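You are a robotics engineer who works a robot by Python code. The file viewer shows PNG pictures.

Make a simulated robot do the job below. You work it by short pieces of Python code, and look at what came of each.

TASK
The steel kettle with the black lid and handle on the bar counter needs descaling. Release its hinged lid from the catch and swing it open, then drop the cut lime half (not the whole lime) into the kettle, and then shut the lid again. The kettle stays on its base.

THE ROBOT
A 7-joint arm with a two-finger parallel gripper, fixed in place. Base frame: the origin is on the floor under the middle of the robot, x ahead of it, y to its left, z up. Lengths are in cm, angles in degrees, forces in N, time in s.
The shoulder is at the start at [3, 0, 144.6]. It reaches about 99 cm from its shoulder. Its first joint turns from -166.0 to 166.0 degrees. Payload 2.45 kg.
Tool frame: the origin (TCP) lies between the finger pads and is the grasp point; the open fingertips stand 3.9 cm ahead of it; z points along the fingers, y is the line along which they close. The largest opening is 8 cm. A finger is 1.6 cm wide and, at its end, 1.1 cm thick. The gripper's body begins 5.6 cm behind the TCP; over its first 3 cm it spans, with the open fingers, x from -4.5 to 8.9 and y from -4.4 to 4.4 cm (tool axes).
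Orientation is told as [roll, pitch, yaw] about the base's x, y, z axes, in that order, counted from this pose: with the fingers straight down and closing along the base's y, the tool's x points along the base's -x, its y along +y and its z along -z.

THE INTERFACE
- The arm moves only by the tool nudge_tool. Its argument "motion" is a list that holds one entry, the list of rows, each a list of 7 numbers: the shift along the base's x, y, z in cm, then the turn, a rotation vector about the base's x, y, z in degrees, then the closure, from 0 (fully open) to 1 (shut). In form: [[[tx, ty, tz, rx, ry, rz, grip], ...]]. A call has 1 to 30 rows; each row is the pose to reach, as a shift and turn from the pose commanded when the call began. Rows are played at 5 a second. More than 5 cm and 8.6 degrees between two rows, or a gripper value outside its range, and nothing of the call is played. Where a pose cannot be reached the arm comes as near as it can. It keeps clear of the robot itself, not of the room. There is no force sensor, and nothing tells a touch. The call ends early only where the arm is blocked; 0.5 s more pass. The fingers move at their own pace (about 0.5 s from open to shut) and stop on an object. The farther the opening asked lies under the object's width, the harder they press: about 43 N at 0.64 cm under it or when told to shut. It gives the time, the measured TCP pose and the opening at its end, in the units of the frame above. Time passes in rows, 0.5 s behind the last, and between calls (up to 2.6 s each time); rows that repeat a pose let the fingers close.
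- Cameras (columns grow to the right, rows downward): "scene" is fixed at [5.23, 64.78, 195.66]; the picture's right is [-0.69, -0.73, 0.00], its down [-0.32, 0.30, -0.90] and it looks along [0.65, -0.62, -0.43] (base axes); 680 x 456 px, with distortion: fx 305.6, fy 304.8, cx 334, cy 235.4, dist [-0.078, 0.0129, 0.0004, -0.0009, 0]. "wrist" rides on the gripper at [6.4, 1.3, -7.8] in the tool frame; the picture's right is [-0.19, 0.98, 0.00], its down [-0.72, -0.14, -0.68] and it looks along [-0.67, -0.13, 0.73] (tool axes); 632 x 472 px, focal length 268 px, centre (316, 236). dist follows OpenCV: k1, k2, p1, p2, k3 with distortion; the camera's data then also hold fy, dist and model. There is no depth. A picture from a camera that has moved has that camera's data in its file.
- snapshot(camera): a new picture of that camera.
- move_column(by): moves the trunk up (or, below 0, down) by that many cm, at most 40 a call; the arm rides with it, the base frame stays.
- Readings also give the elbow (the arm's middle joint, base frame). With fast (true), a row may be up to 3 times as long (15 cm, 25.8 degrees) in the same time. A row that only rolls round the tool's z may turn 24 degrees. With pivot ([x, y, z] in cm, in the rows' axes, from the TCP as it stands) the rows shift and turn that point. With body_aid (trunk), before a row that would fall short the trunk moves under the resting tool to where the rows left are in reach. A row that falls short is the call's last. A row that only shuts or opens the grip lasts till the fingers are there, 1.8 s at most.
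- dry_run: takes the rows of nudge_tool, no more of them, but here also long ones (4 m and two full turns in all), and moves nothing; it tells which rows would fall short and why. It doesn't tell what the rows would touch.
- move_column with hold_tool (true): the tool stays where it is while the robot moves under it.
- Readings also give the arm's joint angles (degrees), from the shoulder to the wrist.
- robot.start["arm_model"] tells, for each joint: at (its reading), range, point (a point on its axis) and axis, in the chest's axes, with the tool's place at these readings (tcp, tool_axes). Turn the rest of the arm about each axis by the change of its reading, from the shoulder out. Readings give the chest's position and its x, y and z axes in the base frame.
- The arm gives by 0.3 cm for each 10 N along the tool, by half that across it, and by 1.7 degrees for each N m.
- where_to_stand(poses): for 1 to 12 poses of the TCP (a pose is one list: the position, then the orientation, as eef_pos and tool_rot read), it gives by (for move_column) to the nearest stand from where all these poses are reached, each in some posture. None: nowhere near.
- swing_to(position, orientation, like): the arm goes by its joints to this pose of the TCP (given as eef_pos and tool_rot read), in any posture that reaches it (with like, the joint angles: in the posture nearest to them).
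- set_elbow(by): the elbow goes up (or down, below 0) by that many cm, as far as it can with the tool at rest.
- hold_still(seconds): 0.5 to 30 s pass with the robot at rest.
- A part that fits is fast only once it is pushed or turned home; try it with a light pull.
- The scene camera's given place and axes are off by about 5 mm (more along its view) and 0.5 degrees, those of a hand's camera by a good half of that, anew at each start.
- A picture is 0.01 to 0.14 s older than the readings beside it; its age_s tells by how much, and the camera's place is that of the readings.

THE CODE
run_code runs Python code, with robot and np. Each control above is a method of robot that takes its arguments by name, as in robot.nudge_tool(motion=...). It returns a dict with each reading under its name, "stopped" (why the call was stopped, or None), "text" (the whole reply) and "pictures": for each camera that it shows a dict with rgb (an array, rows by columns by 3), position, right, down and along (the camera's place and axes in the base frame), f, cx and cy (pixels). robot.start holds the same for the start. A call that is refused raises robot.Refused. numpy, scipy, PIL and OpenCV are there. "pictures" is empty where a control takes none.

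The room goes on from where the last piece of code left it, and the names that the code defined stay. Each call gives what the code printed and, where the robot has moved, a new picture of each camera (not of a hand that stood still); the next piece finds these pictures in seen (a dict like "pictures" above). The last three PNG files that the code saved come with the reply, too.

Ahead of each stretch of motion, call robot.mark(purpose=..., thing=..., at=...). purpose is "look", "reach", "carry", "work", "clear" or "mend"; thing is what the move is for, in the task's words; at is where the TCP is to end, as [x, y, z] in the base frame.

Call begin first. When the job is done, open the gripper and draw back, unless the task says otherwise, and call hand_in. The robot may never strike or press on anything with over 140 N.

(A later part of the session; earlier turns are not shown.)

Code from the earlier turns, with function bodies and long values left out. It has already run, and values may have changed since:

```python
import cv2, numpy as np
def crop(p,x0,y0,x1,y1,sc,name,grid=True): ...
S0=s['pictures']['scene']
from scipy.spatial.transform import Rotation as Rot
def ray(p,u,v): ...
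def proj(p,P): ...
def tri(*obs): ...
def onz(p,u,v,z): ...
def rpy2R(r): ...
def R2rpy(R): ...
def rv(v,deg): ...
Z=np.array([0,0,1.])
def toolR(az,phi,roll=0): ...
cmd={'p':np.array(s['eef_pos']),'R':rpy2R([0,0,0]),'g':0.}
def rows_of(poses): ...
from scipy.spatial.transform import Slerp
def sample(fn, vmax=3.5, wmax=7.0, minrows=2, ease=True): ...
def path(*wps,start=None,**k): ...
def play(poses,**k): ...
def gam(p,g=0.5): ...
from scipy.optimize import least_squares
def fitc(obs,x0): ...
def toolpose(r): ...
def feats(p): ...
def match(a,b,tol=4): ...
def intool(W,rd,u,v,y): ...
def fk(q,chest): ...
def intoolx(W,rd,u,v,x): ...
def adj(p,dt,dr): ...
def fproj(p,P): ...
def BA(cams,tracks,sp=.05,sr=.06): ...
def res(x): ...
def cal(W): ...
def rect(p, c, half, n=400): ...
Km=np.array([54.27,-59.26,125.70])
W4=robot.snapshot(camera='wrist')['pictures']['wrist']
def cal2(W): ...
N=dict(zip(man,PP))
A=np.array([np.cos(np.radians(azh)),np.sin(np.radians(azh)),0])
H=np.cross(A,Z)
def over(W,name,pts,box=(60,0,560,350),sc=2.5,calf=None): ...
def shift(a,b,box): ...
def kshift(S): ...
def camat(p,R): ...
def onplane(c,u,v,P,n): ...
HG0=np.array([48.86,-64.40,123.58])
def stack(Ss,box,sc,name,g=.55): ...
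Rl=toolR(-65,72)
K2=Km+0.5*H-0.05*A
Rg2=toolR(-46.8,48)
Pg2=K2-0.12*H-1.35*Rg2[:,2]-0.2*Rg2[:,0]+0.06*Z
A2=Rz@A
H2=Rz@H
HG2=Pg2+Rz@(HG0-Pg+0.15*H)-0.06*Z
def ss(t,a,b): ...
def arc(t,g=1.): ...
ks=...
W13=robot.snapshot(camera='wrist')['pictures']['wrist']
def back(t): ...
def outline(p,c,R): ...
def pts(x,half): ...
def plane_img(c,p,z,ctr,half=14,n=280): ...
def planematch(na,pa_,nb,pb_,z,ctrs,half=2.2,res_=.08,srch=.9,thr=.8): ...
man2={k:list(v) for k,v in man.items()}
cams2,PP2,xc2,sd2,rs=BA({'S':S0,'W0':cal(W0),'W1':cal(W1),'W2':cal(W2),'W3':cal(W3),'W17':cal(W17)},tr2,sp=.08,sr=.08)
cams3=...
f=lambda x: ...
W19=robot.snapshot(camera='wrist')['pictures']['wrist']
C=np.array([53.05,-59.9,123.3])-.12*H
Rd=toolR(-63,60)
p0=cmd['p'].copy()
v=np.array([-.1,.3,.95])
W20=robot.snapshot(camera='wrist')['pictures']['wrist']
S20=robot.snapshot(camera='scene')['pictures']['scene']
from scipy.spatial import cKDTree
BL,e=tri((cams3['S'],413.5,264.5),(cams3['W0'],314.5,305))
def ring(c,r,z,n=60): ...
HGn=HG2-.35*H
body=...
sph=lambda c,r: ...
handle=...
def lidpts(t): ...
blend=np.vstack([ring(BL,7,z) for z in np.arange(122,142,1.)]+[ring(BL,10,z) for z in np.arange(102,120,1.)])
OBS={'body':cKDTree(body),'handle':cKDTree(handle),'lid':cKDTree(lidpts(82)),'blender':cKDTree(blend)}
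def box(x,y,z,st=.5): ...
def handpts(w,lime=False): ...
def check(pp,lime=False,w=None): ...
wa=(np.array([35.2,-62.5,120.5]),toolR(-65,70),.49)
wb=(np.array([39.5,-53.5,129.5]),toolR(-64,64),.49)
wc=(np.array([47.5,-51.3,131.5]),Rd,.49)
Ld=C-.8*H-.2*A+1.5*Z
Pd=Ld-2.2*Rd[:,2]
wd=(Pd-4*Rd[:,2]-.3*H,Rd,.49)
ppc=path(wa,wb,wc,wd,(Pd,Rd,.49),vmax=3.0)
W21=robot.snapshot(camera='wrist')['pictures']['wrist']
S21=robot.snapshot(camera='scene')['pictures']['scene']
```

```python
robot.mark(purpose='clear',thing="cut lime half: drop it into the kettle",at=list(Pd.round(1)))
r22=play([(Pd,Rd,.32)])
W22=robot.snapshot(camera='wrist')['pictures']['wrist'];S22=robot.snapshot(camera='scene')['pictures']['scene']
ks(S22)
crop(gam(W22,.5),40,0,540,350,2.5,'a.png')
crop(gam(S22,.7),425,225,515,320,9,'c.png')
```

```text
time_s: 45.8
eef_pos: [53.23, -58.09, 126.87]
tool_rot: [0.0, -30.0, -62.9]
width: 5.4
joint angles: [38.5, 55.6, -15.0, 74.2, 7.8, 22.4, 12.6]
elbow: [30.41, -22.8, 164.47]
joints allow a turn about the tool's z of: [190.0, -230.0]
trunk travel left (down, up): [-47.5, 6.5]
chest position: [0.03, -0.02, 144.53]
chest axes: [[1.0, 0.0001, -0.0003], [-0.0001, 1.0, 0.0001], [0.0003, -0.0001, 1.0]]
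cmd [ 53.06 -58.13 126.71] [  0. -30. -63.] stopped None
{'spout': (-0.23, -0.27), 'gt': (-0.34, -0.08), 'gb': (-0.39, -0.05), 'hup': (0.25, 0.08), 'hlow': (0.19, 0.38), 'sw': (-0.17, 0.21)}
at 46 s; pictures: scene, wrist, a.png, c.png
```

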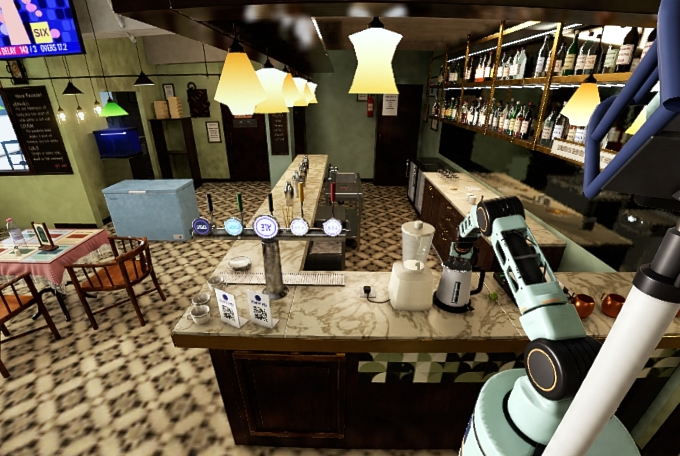

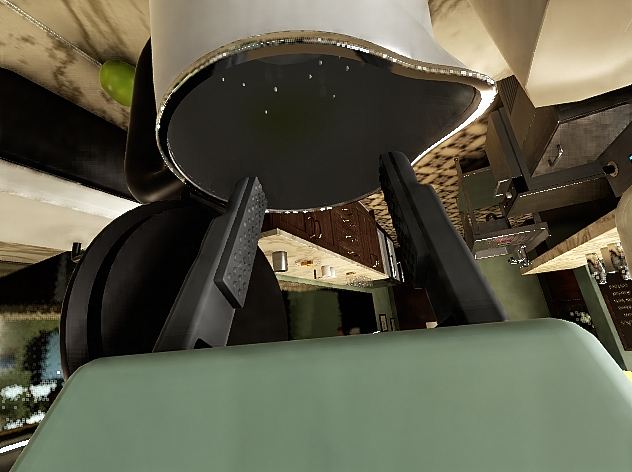

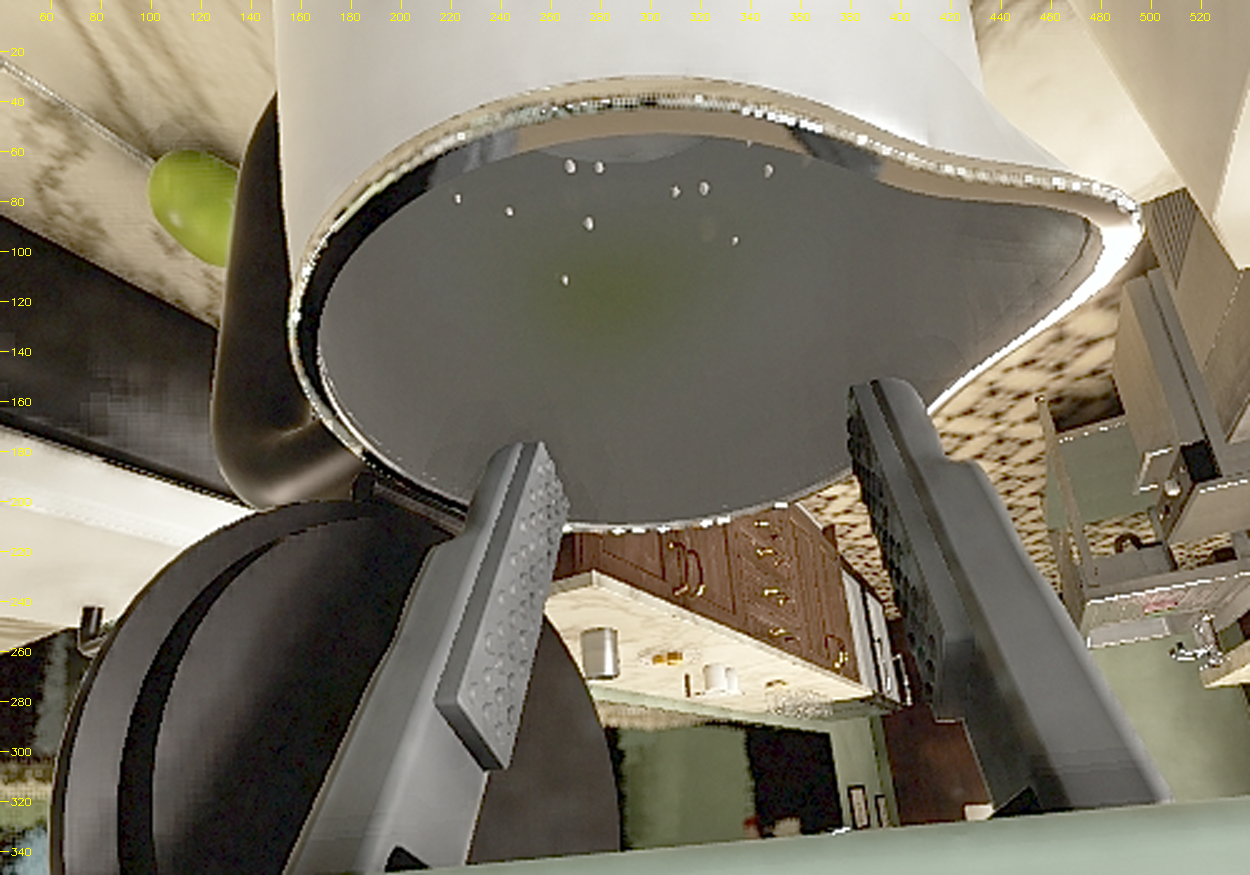

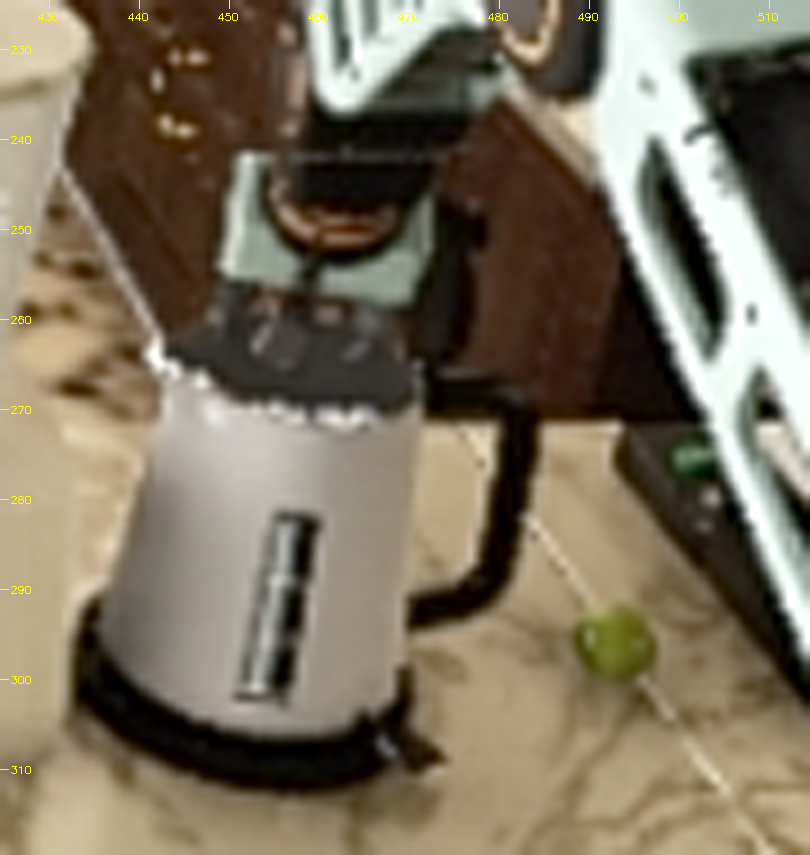

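```python
def arc2(t,g=1.): return (HG2+rv(A2,t)@(Pg2-HG2)-0.35*H-0.3*Z*ss(t,52,80),rv(A2,t)@Rg2,g)
Pk,Rk,_=arc2(82);print(Pk,Rk[:,2])
SL=Slerp([0,1],Rot.from_matrix([Rd,Rk]));print(np.degrees(Rot.from_matrix(Rk@Rd.T).magnitude()))
ua=(Pd-4.5*Rd[:,2]-.3*H,Rd,.32)
ub=(np.array([47.5,-52.6,131.8]),SL(.12).as_matrix(),.32)
uc=(np.array([41.3,-55.5,132]),SL(.45).as_matrix(),.56)
ud=(np.array([39.8,-62.5,131.8]),SL(.85).as_matrix(),.56)
ue=(Pk-3.4*Rk[:,2],Rk,.56)
ppk=path(ua,ub,uc,ud,ue,vmax=2.8,wmax=7.5)
ppk=[(p,R,.32 if i<3 else .56) for i,(p,R,g) in enumerate(ppk)]
print(len(ppk),robot.dry_run(motion=[rows_of(ppk+[(Pk,Rk,.56)])])['text'])
check(ppk+[(Pk,Rk,.56)])
```

```text
[ 46.53586332 -65.44368724 131.28209197] [ 0.9943602   0.01761661 -0.10458226]
82.32110184899815
15 every row is in reach
[ 53.  -57.6 128. ] {'body': 1.7, 'handle': 3.9, 'lid': 2.2, 'blender': 6.7}
[ 52.4 -56.2 130.3] {'body': 4.0, 'handle': 6.3, 'lid': 2.8, 'blender': 6.6}
[ 50.8 -54.3 131.3] {'body': 4.7, 'handle': 8.0, 'lid': 2.9, 'blender': 8.0}
[ 48.5 -52.8 131.7] {'body': 6.2, 'handle': 10.3, 'lid': 4.1, 'blender': 10.5}
[ 46.3 -52.7 131.9] {'body': 6.9, 'handle': 10.7, 'lid': 4.0, 'blender': 12.9}
[ 44.3 -53.4 131.9] {'body': 7.5, 'handle': 10.8, 'lid': 3.9, 'blender': 14.9}
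[ 42.4 -54.4 132. ] {'body': 8.1, 'handle': 10.9, 'lid': 4.0, 'blender': 16.8}
[ 41.3 -55.5 132. ] {'body': 8.4, 'handle': 10.7, 'lid': 3.7, 'blender': 18.2}
[ 40.8 -56.8 132. ] {'body': 8.3, 'handle': 10.1, 'lid': 3.0, 'blender': 19.1}
[ 40.3 -58.5 131.9] {'body': 8.1, 'handle': 9.2, 'lid': 2.2, 'blender': 20.2}
[ 40.  -60.2 131.9] {'body': 8.0, 'handle': 8.2, 'lid': 2.2, 'blender': 21.4}
[ 39.8 -61.9 131.8] {'body': 8.0, 'handle': 7.3, 'lid': 2.6, 'blender': 22.5}
[ 40.4 -63.7 131.7] {'body': 7.6, 'handle': 6.3, 'lid': 3.2, 'blender': 23.1}
[ 42.3 -65.  131.7] {'body': 6.6, 'handle': 5.4, 'lid': 2.2, 'blender': 22.5}
[ 43.2 -65.5 131.6] {'body': 6.3, 'handle': 5.1, 'lid': 1.5, 'blender': 22.1}
[ 46.5 -65.4 131.3] {'body': 5.0, 'handle': 4.4, 'lid': 0.3, 'blender': 19.6}
at 47 s; pictures: scene, wrist
```

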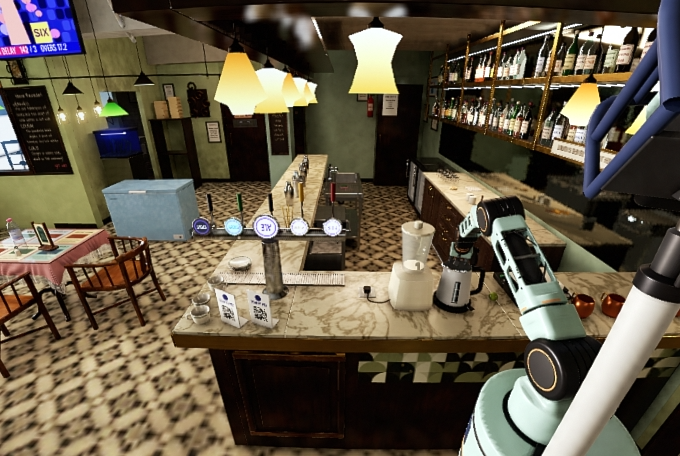

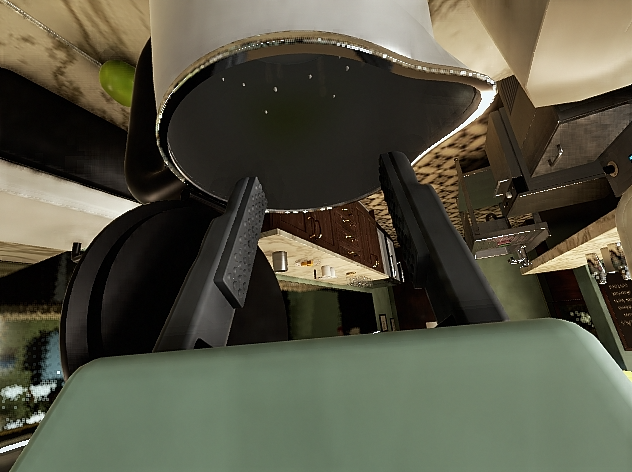

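```python
uc=(np.array([40.8,-55.2,132]),SL(.45).as_matrix(),.56)
ud=(np.array([39.2,-62.5,131.8]),SL(.85).as_matrix(),.56)
ppk=path(ua,ub,uc,ud,ue,vmax=2.8,wmax=7.5)
ppk=[(p,R,.32 if i<3 else .56) for i,(p,R,g) in enumerate(ppk)]
robot.mark(purpose='reach',thing="kettle's lid knob",at=list(Pk.round(1)))
r23=play(ppk)
W23=robot.snapshot(camera='wrist')['pictures']['wrist']
kn=HGn+rv(A2,82)@(Km-HG0)
over(W23,'a.png',[HGn-1.45*A2,HGn+1.45*A2,kn,cmd['p']+Rk@(Rg2.T@(K2-.12*H-Pg2))+3.4*Rk[:,2]],box=(60,0,460,300),sc=3)
```

```text
time_s: 50.2
eef_pos: [43.22, -65.49, 131.6]
tool_rot: [84.0, -5.4, -88.2]
width: 3.47
joint angles: [100.5, 82.5, 59.4, 66.4, 38.1, 44.0, -34.3]
elbow: [-0.95, -40.19, 147.96]
joints allow a turn about the tool's z of: [220.0, -190.0]
trunk travel left (down, up): [-47.5, 6.5]
chest position: [0.04, -0.02, 144.52]
chest axes: [[1.0, 0.0, -0.0004], [0.0, 1.0, 0.0002], [0.0004, -0.0002, 1.0]]
cmd [ 43.16 -65.5  131.64] [ 84.   -5.3 -88.4] stopped None
at 50 s; pictures: scene, wrist, a.png
```

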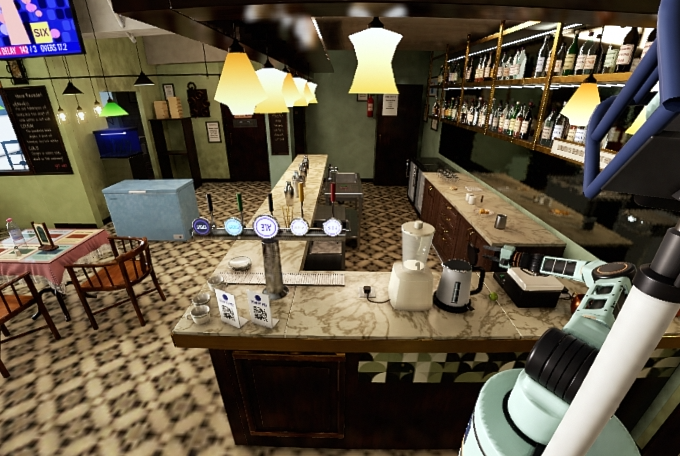

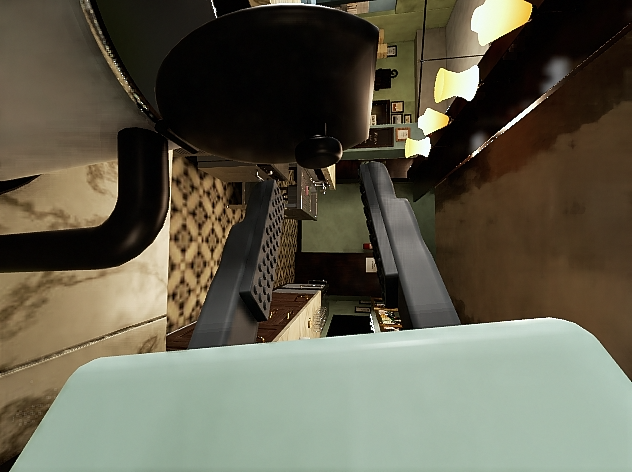

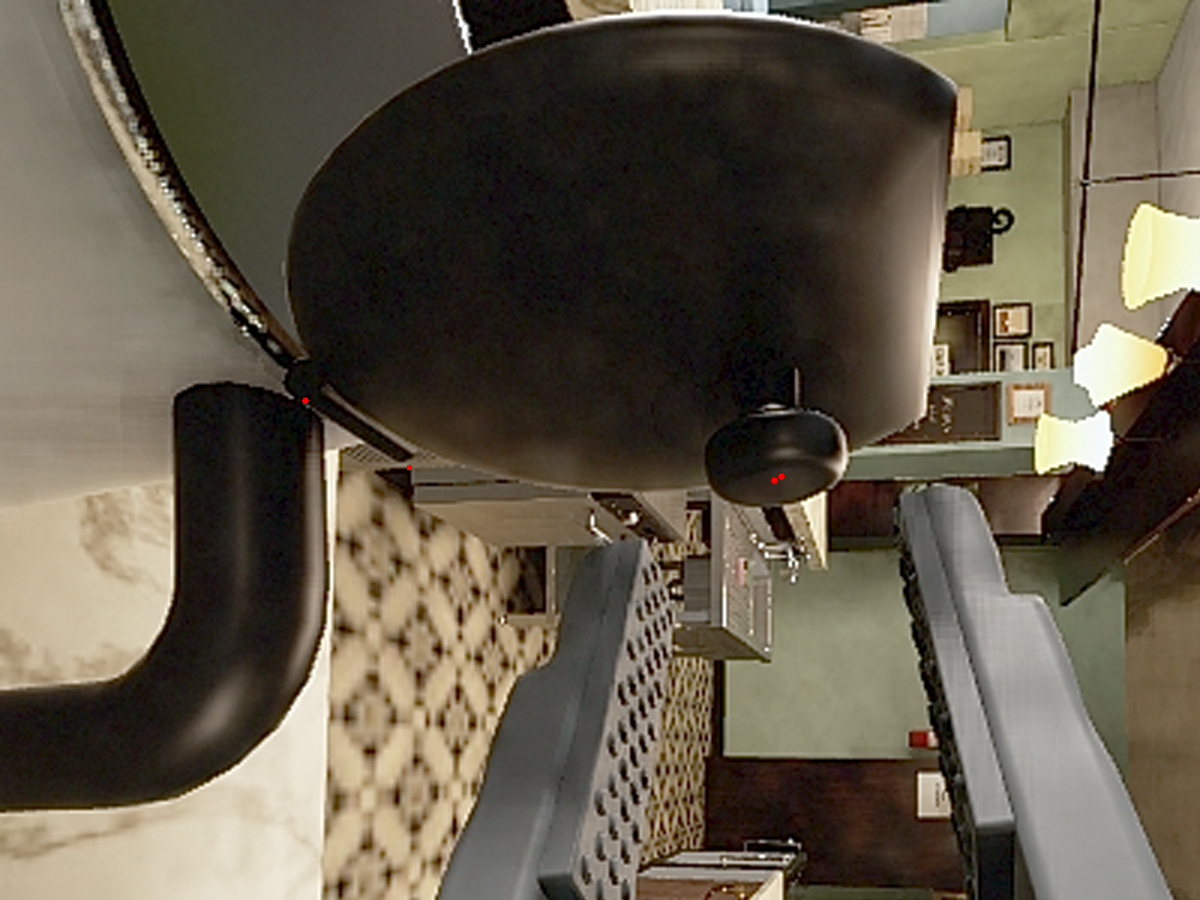

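```python
off=-0.1*Z
def arc3(t,g=1.): return (HG2+rv(A2,t)@(Pg2+off-HG2)-0.35*H-0.3*Z*ss(t,52,80)-.12*H*(1-ss(t,10,70)),rv(A2,t)@Rg2,g)
Pk3=arc3(82)[0];p0=cmd['p'].copy()
robot.mark(purpose='reach',thing="kettle's lid knob",at=list(Pk3.round(1)))
r24=play([(p0+(Pk3-p0)*t,Rk,.56) for t in(.3,.65,.9,1)]+[(Pk3,Rk,1.)])
W24=robot.snapshot(camera='wrist')['pictures']['wrist'];S24=robot.snapshot(camera='scene')['pictures']['scene']
ks(S24)
stack([W13,W24],(60,0,430,240),2,'b.png',.45)
```

```text
time_s: 52.7
eef_pos: [46.72, -65.4, 131.4]
tool_rot: [83.8, -5.3, -88.3]
width: 2.41
joint angles: [96.6, 83.5, 59.5, 63.4, 38.5, 42.6, -33.9]
elbow: [1.55, -40.76, 147.35]
joints allow a turn about the tool's z of: [220.0, -180.0]
trunk travel left (down, up): [-47.5, 6.5]
chest position: [0.05, -0.06, 144.52]
chest axes: [[1.0, 0.0001, -0.0005], [-0.0001, 1.0, 0.0005], [0.0005, -0.0005, 1.0]]
cmd [ 46.61 -65.38 131.27] [ 84.   -5.3 -88.4] stopped None
{'spout': (-0.25, -0.23), 'gt': (-0.31, -0.06), 'gb': (-0.34, -0.11), 'hup': (0.24, -0.04), 'hlow': (0.33, 0.37), 'sw': (-0.08, 0.18)}
at 53 s; pictures: scene, wrist, b.png
```

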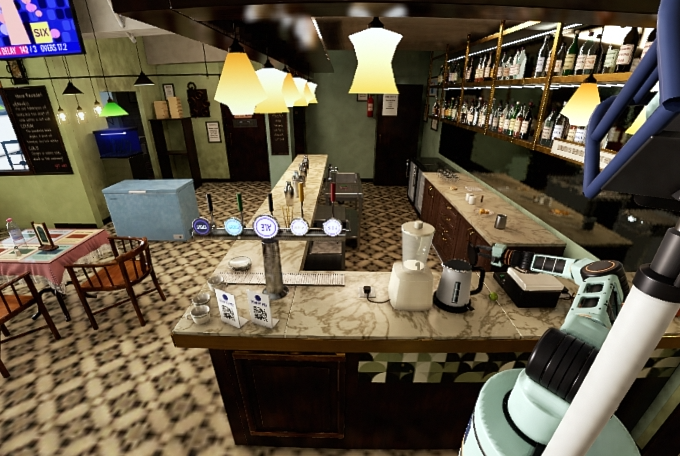

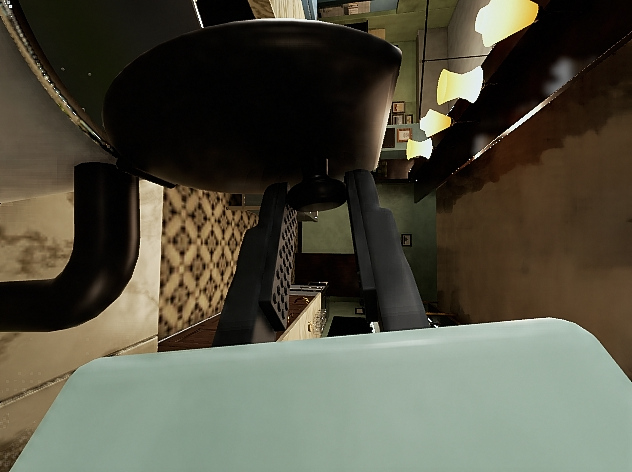

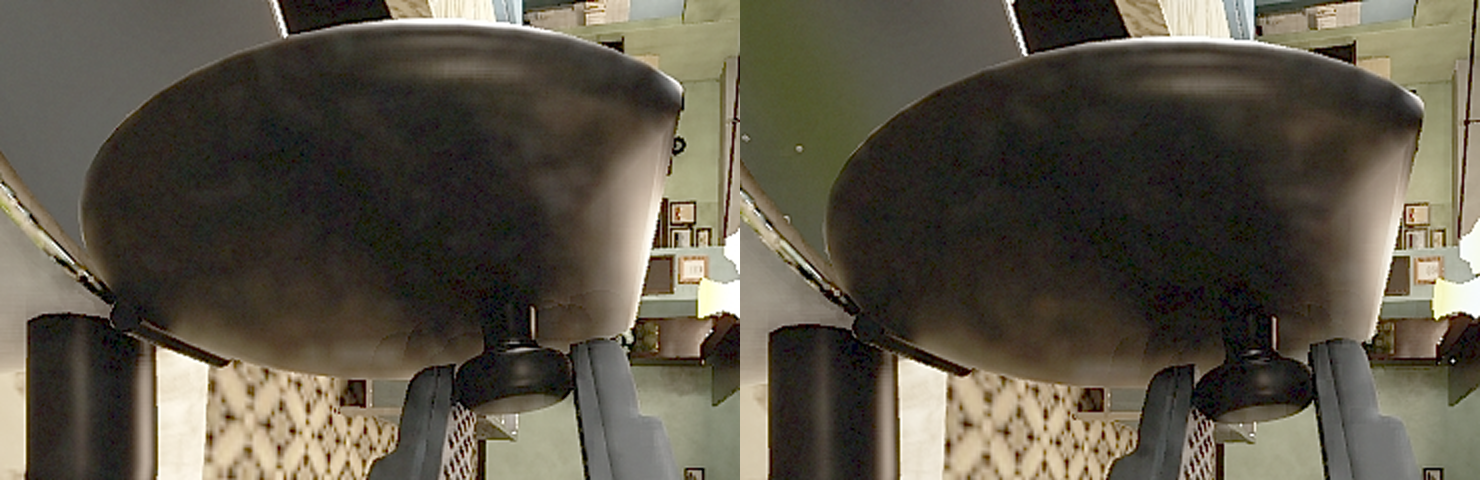

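```python
robot.mark(purpose='work',thing="kettle's lid: shut it and press it home",at=list(arc3(-1.2)[0].round(1)))
r25=play([arc3(t) for t in(80,76,70.5,64.5,58.5,52.5,46.5,40.5,34.5,28.5,22.5,17,12,7.5,4,1.5,0,-1.2)])
W25=robot.snapshot(camera='wrist')['pictures']['wrist'];S25=robot.snapshot(camera='scene')['pictures']['scene']
ks(S25)
stack([W4,W25],(80,0,510,240),1.8,'b.png',.5)
stack([S0,S25],(425,236,490,320),10,'a.png')
```

```text
time_s: 57.0
eef_pos: [53.93, -58.45, 127.05]
tool_rot: [-1.7, -42.0, -45.6]
width: 2.41
joint angles: [48.8, 52.7, -0.5, 82.6, 21.0, 2.8, -23.3]
elbow: [25.79, -26.08, 166.25]
joints allow a turn about the tool's z of: [250.0, -240.0]
trunk travel left (down, up): [-47.5, 6.5]
chest position: [0.07, 0.01, 144.52]
chest axes: [[1.0, 0.0001, -0.0006], [-0.0001, 1.0, -0.0001], [0.0006, 0.0001, 1.0]]
cmd [ 53.83 -58.57 126.64] [ -1.6 -42.  -45.7] stopped None
{'spout': (-0.28, -0.19), 'gt': (-0.71, 0.11), 'gb': (-0.77, -0.15), 'hup': (0.04, 0.08), 'hlow': (-0.11, 0.36), 'sw': (-0.44, 0.35)}
at 57 s; pictures: scene, wrist, b.png, a.png
```

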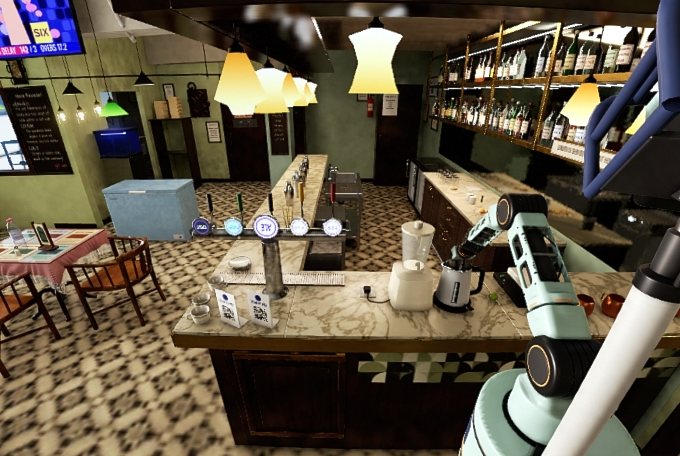

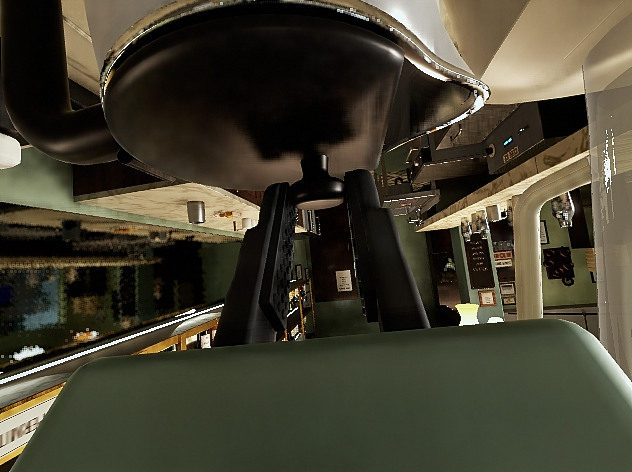

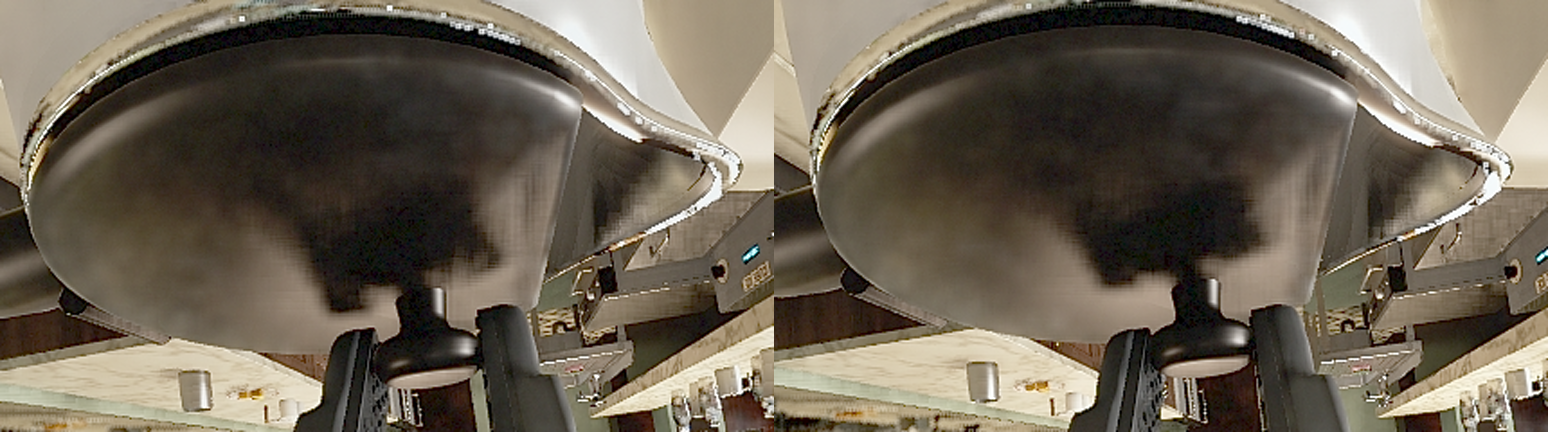

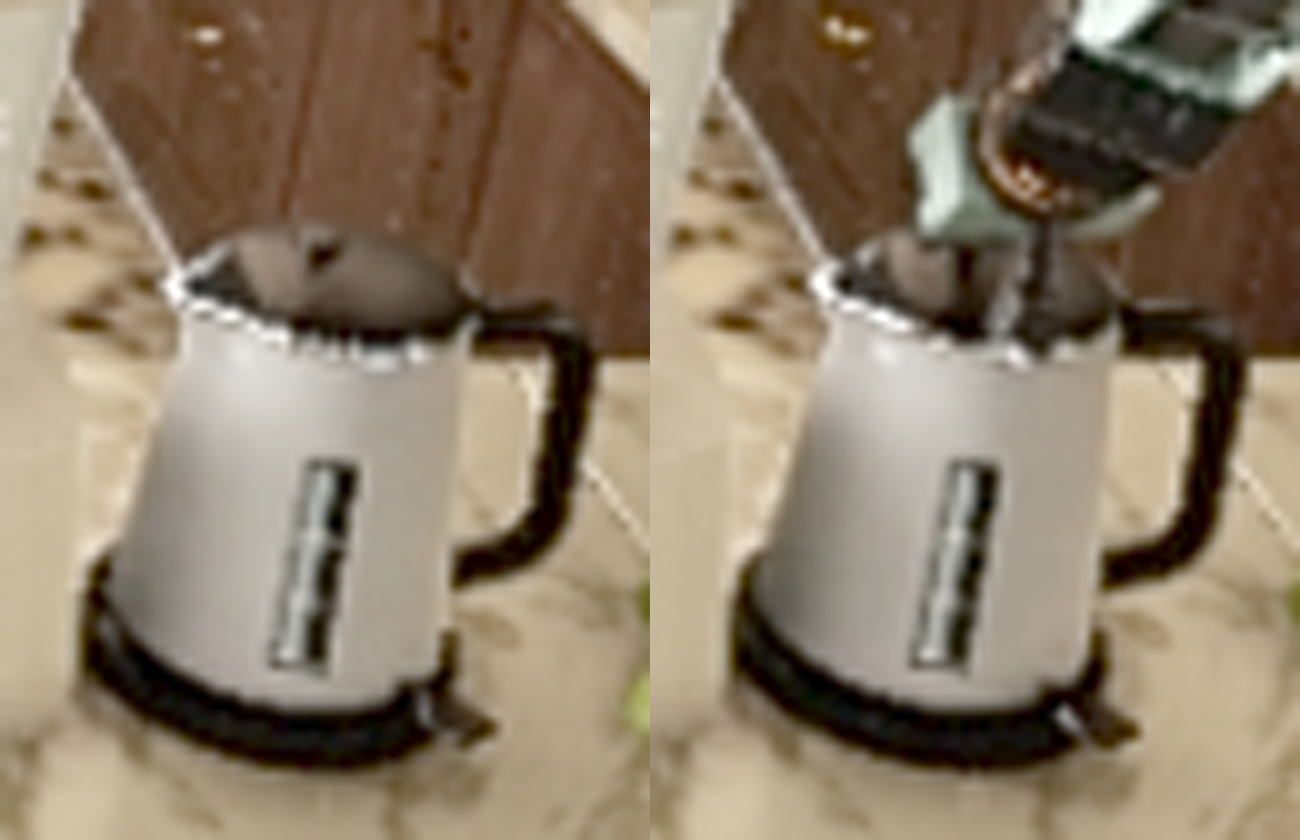

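```python
p1,R1,_=arc3(0.8);d=R1[:,2]
Pend=p1-14*d+np.array([-1.5,1.5,0])
robot.mark(purpose='clear',thing="kettle's lid knob",at=list(Pend.round(1)))
tail=path((Pend,toolR(-46,54),0.),start=(p1-2.5*d,R1,0.),vmax=2.8)
r26=play([(p1,R1,1.),(p1,R1,.56),(p1-.8*d,R1,.56),(p1-2.5*d,R1,.56)]+tail)
W26=robot.snapshot(camera='wrist')['pictures']['wrist'];S26=robot.snapshot(camera='scene')['pictures']['scene']
ks(S26);kshift(S26)
stack([S0,S26],(425,236,505,320),8,'a.png')
crop(gam(W26,.55),180,0,430,170,5,'b.png')
```

```text
time_s: 60.5
eef_pos: [45.58, -50.38, 137.37]
tool_rot: [0.2, -36.1, -46.4]
width: 7.97
joint angles: [49.2, 31.4, -1.7, 102.8, 19.4, 10.5, -22.2]
elbow: [19.18, -18.5, 177.19]
joints allow a turn about the tool's z of: [240.0, -230.0]
trunk travel left (down, up): [-47.5, 6.5]
chest position: [0.03, -0.01, 144.52]
chest axes: [[1.0, 0.0001, -0.0003], [-0.0001, 1.0, 0.0001], [0.0003, -0.0001, 1.0]]
cmd [ 45.73 -50.41 137.31] [  0. -36. -46.] stopped None
{'spout': (-0.27, -0.15), 'gt': (-0.73, 0.06), 'gb': (-0.75, -0.12), 'hup': (0.06, 0.08), 'hlow': (-0.11, 0.42), 'sw': (-0.34, 0.34)}
{'gaugetop': (-0.73, 0.06), 'gaugebot': (-0.75, -0.12), 'handle': (0.02, 0.24), 'base': (-0.34, -0.1), 'limes': (-0.17, 0.23), 'blender': (-0.08, -0.01)}
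at 60 s; pictures: scene, wrist, a.png, b.png
```

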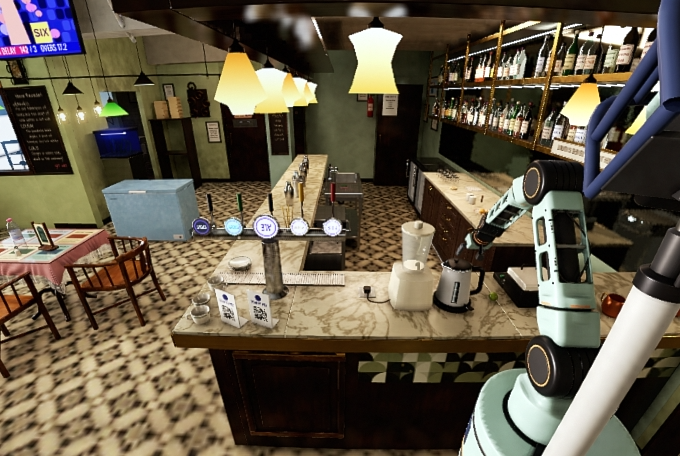

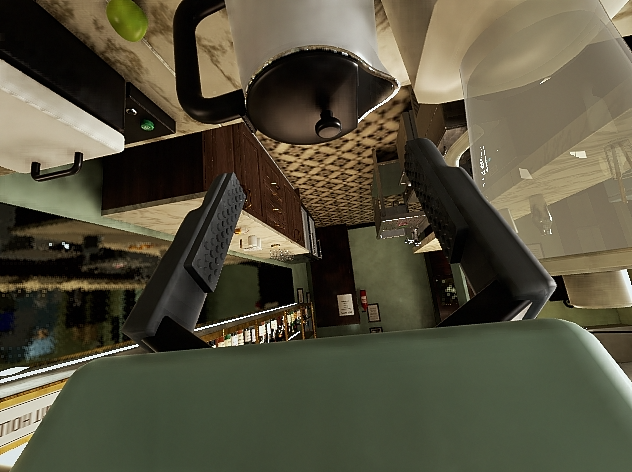

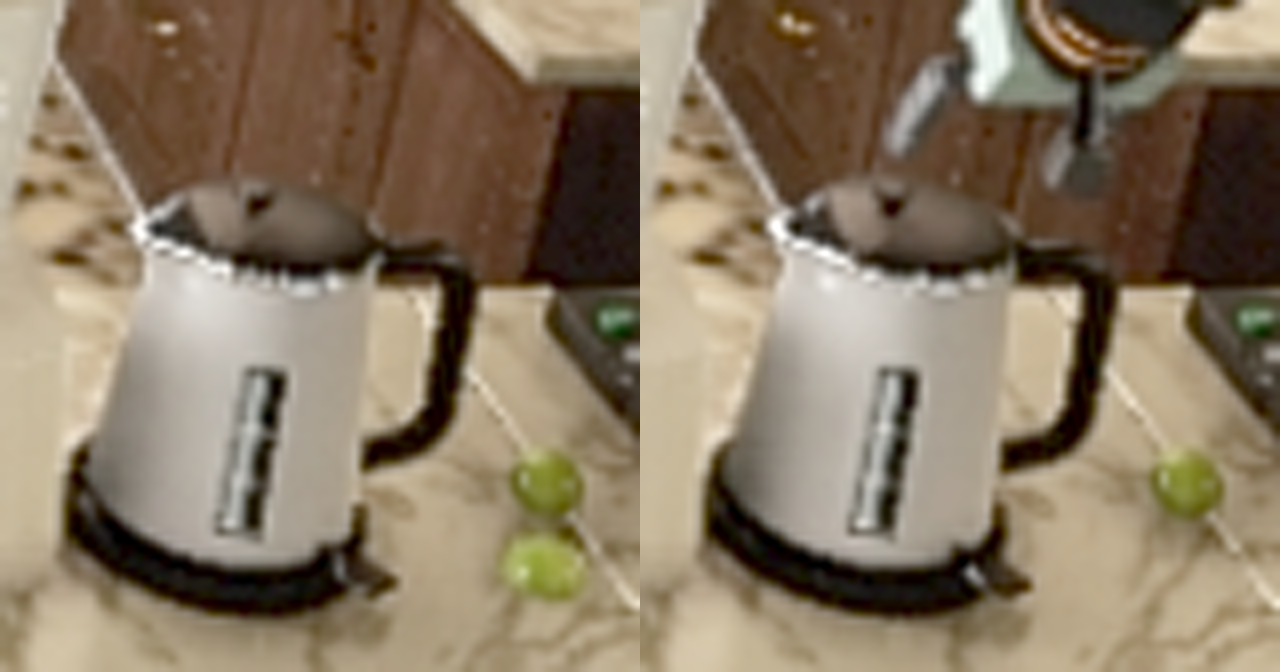

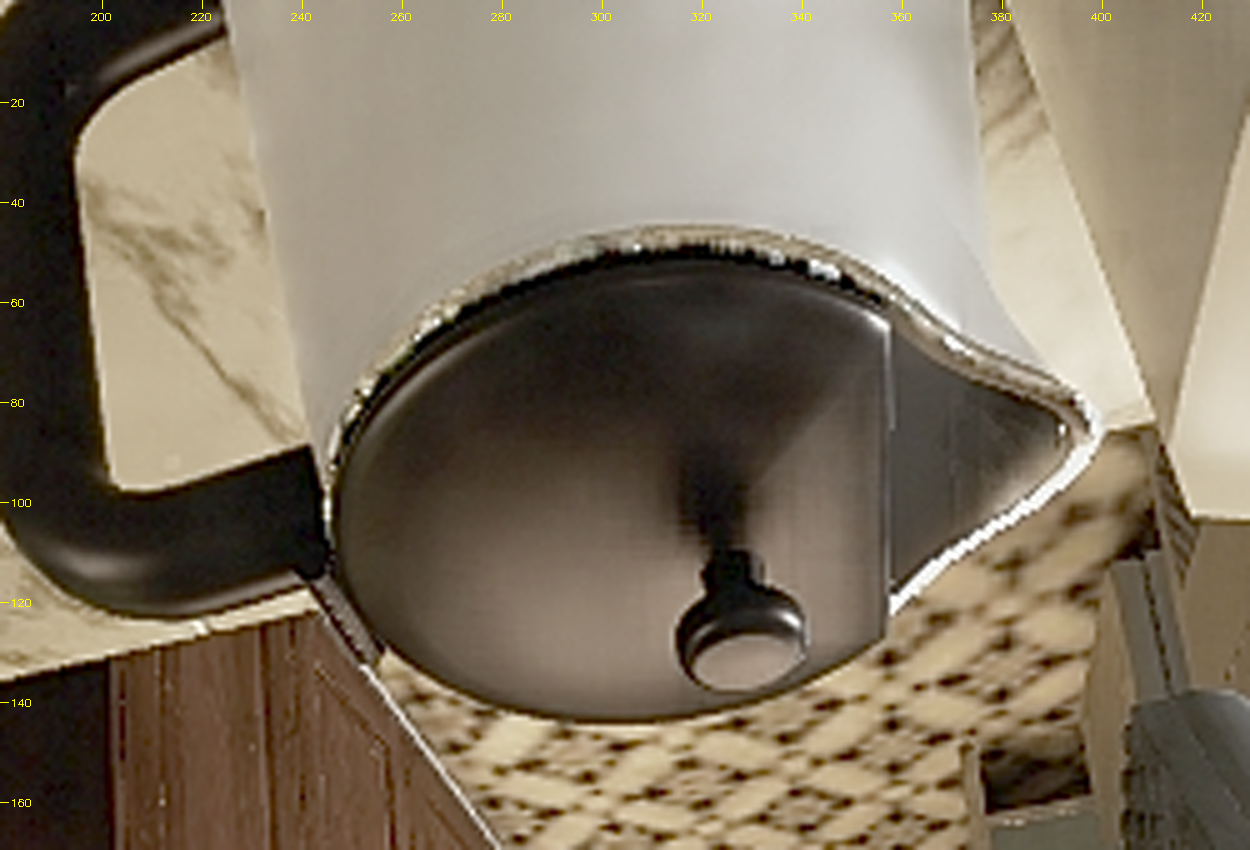

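```python
c=cal2(W26);N3=dict(zip(man2,PP2))
obs={'spout':(399.5,85),'hinge_near':(242,112),'knobtop':(328.6,131.6),'cut_near':(357.5,64.5),'cut_far':(357,126),'knobmid':(327.8,126.5)}
def f(x):
    e=[]
    for k,uv in obs.items():
        P=N3[k]
        if k not in('spout','hinge_near'): P=N3['hinge_near']+rv(A,x[3])@(P-N3['hinge_near'])
        P=C+rv(Z,x[2])@(P-C)+[x[0],x[1],x[4]];e+=list(fproj(c,P)-uv)
    return np.r_[e,x[4]/.15]
o=least_squares(f,np.zeros(5)+1e-3);print('dx,dy,yaw,lid deg,dz',o.x.round(2),o.fun.round(1))
print('whole lime',shift(S0,S26,(487,290,499,299)))
```

```text
dx,dy,yaw,lid deg,dz [ 0.11  0.14 -1.7  -0.5  -0.01] [ 0.2 -0.1 -0.   0.   0.   0.2  0.1  0.1 -0.3 -0.6 -0.   0.3 -0.1]
whole lime [0.05 0.11]
at 60 s; pictures: none, as the robot has not moved
```

Request:
hand_in()

```text
Handed in.
```

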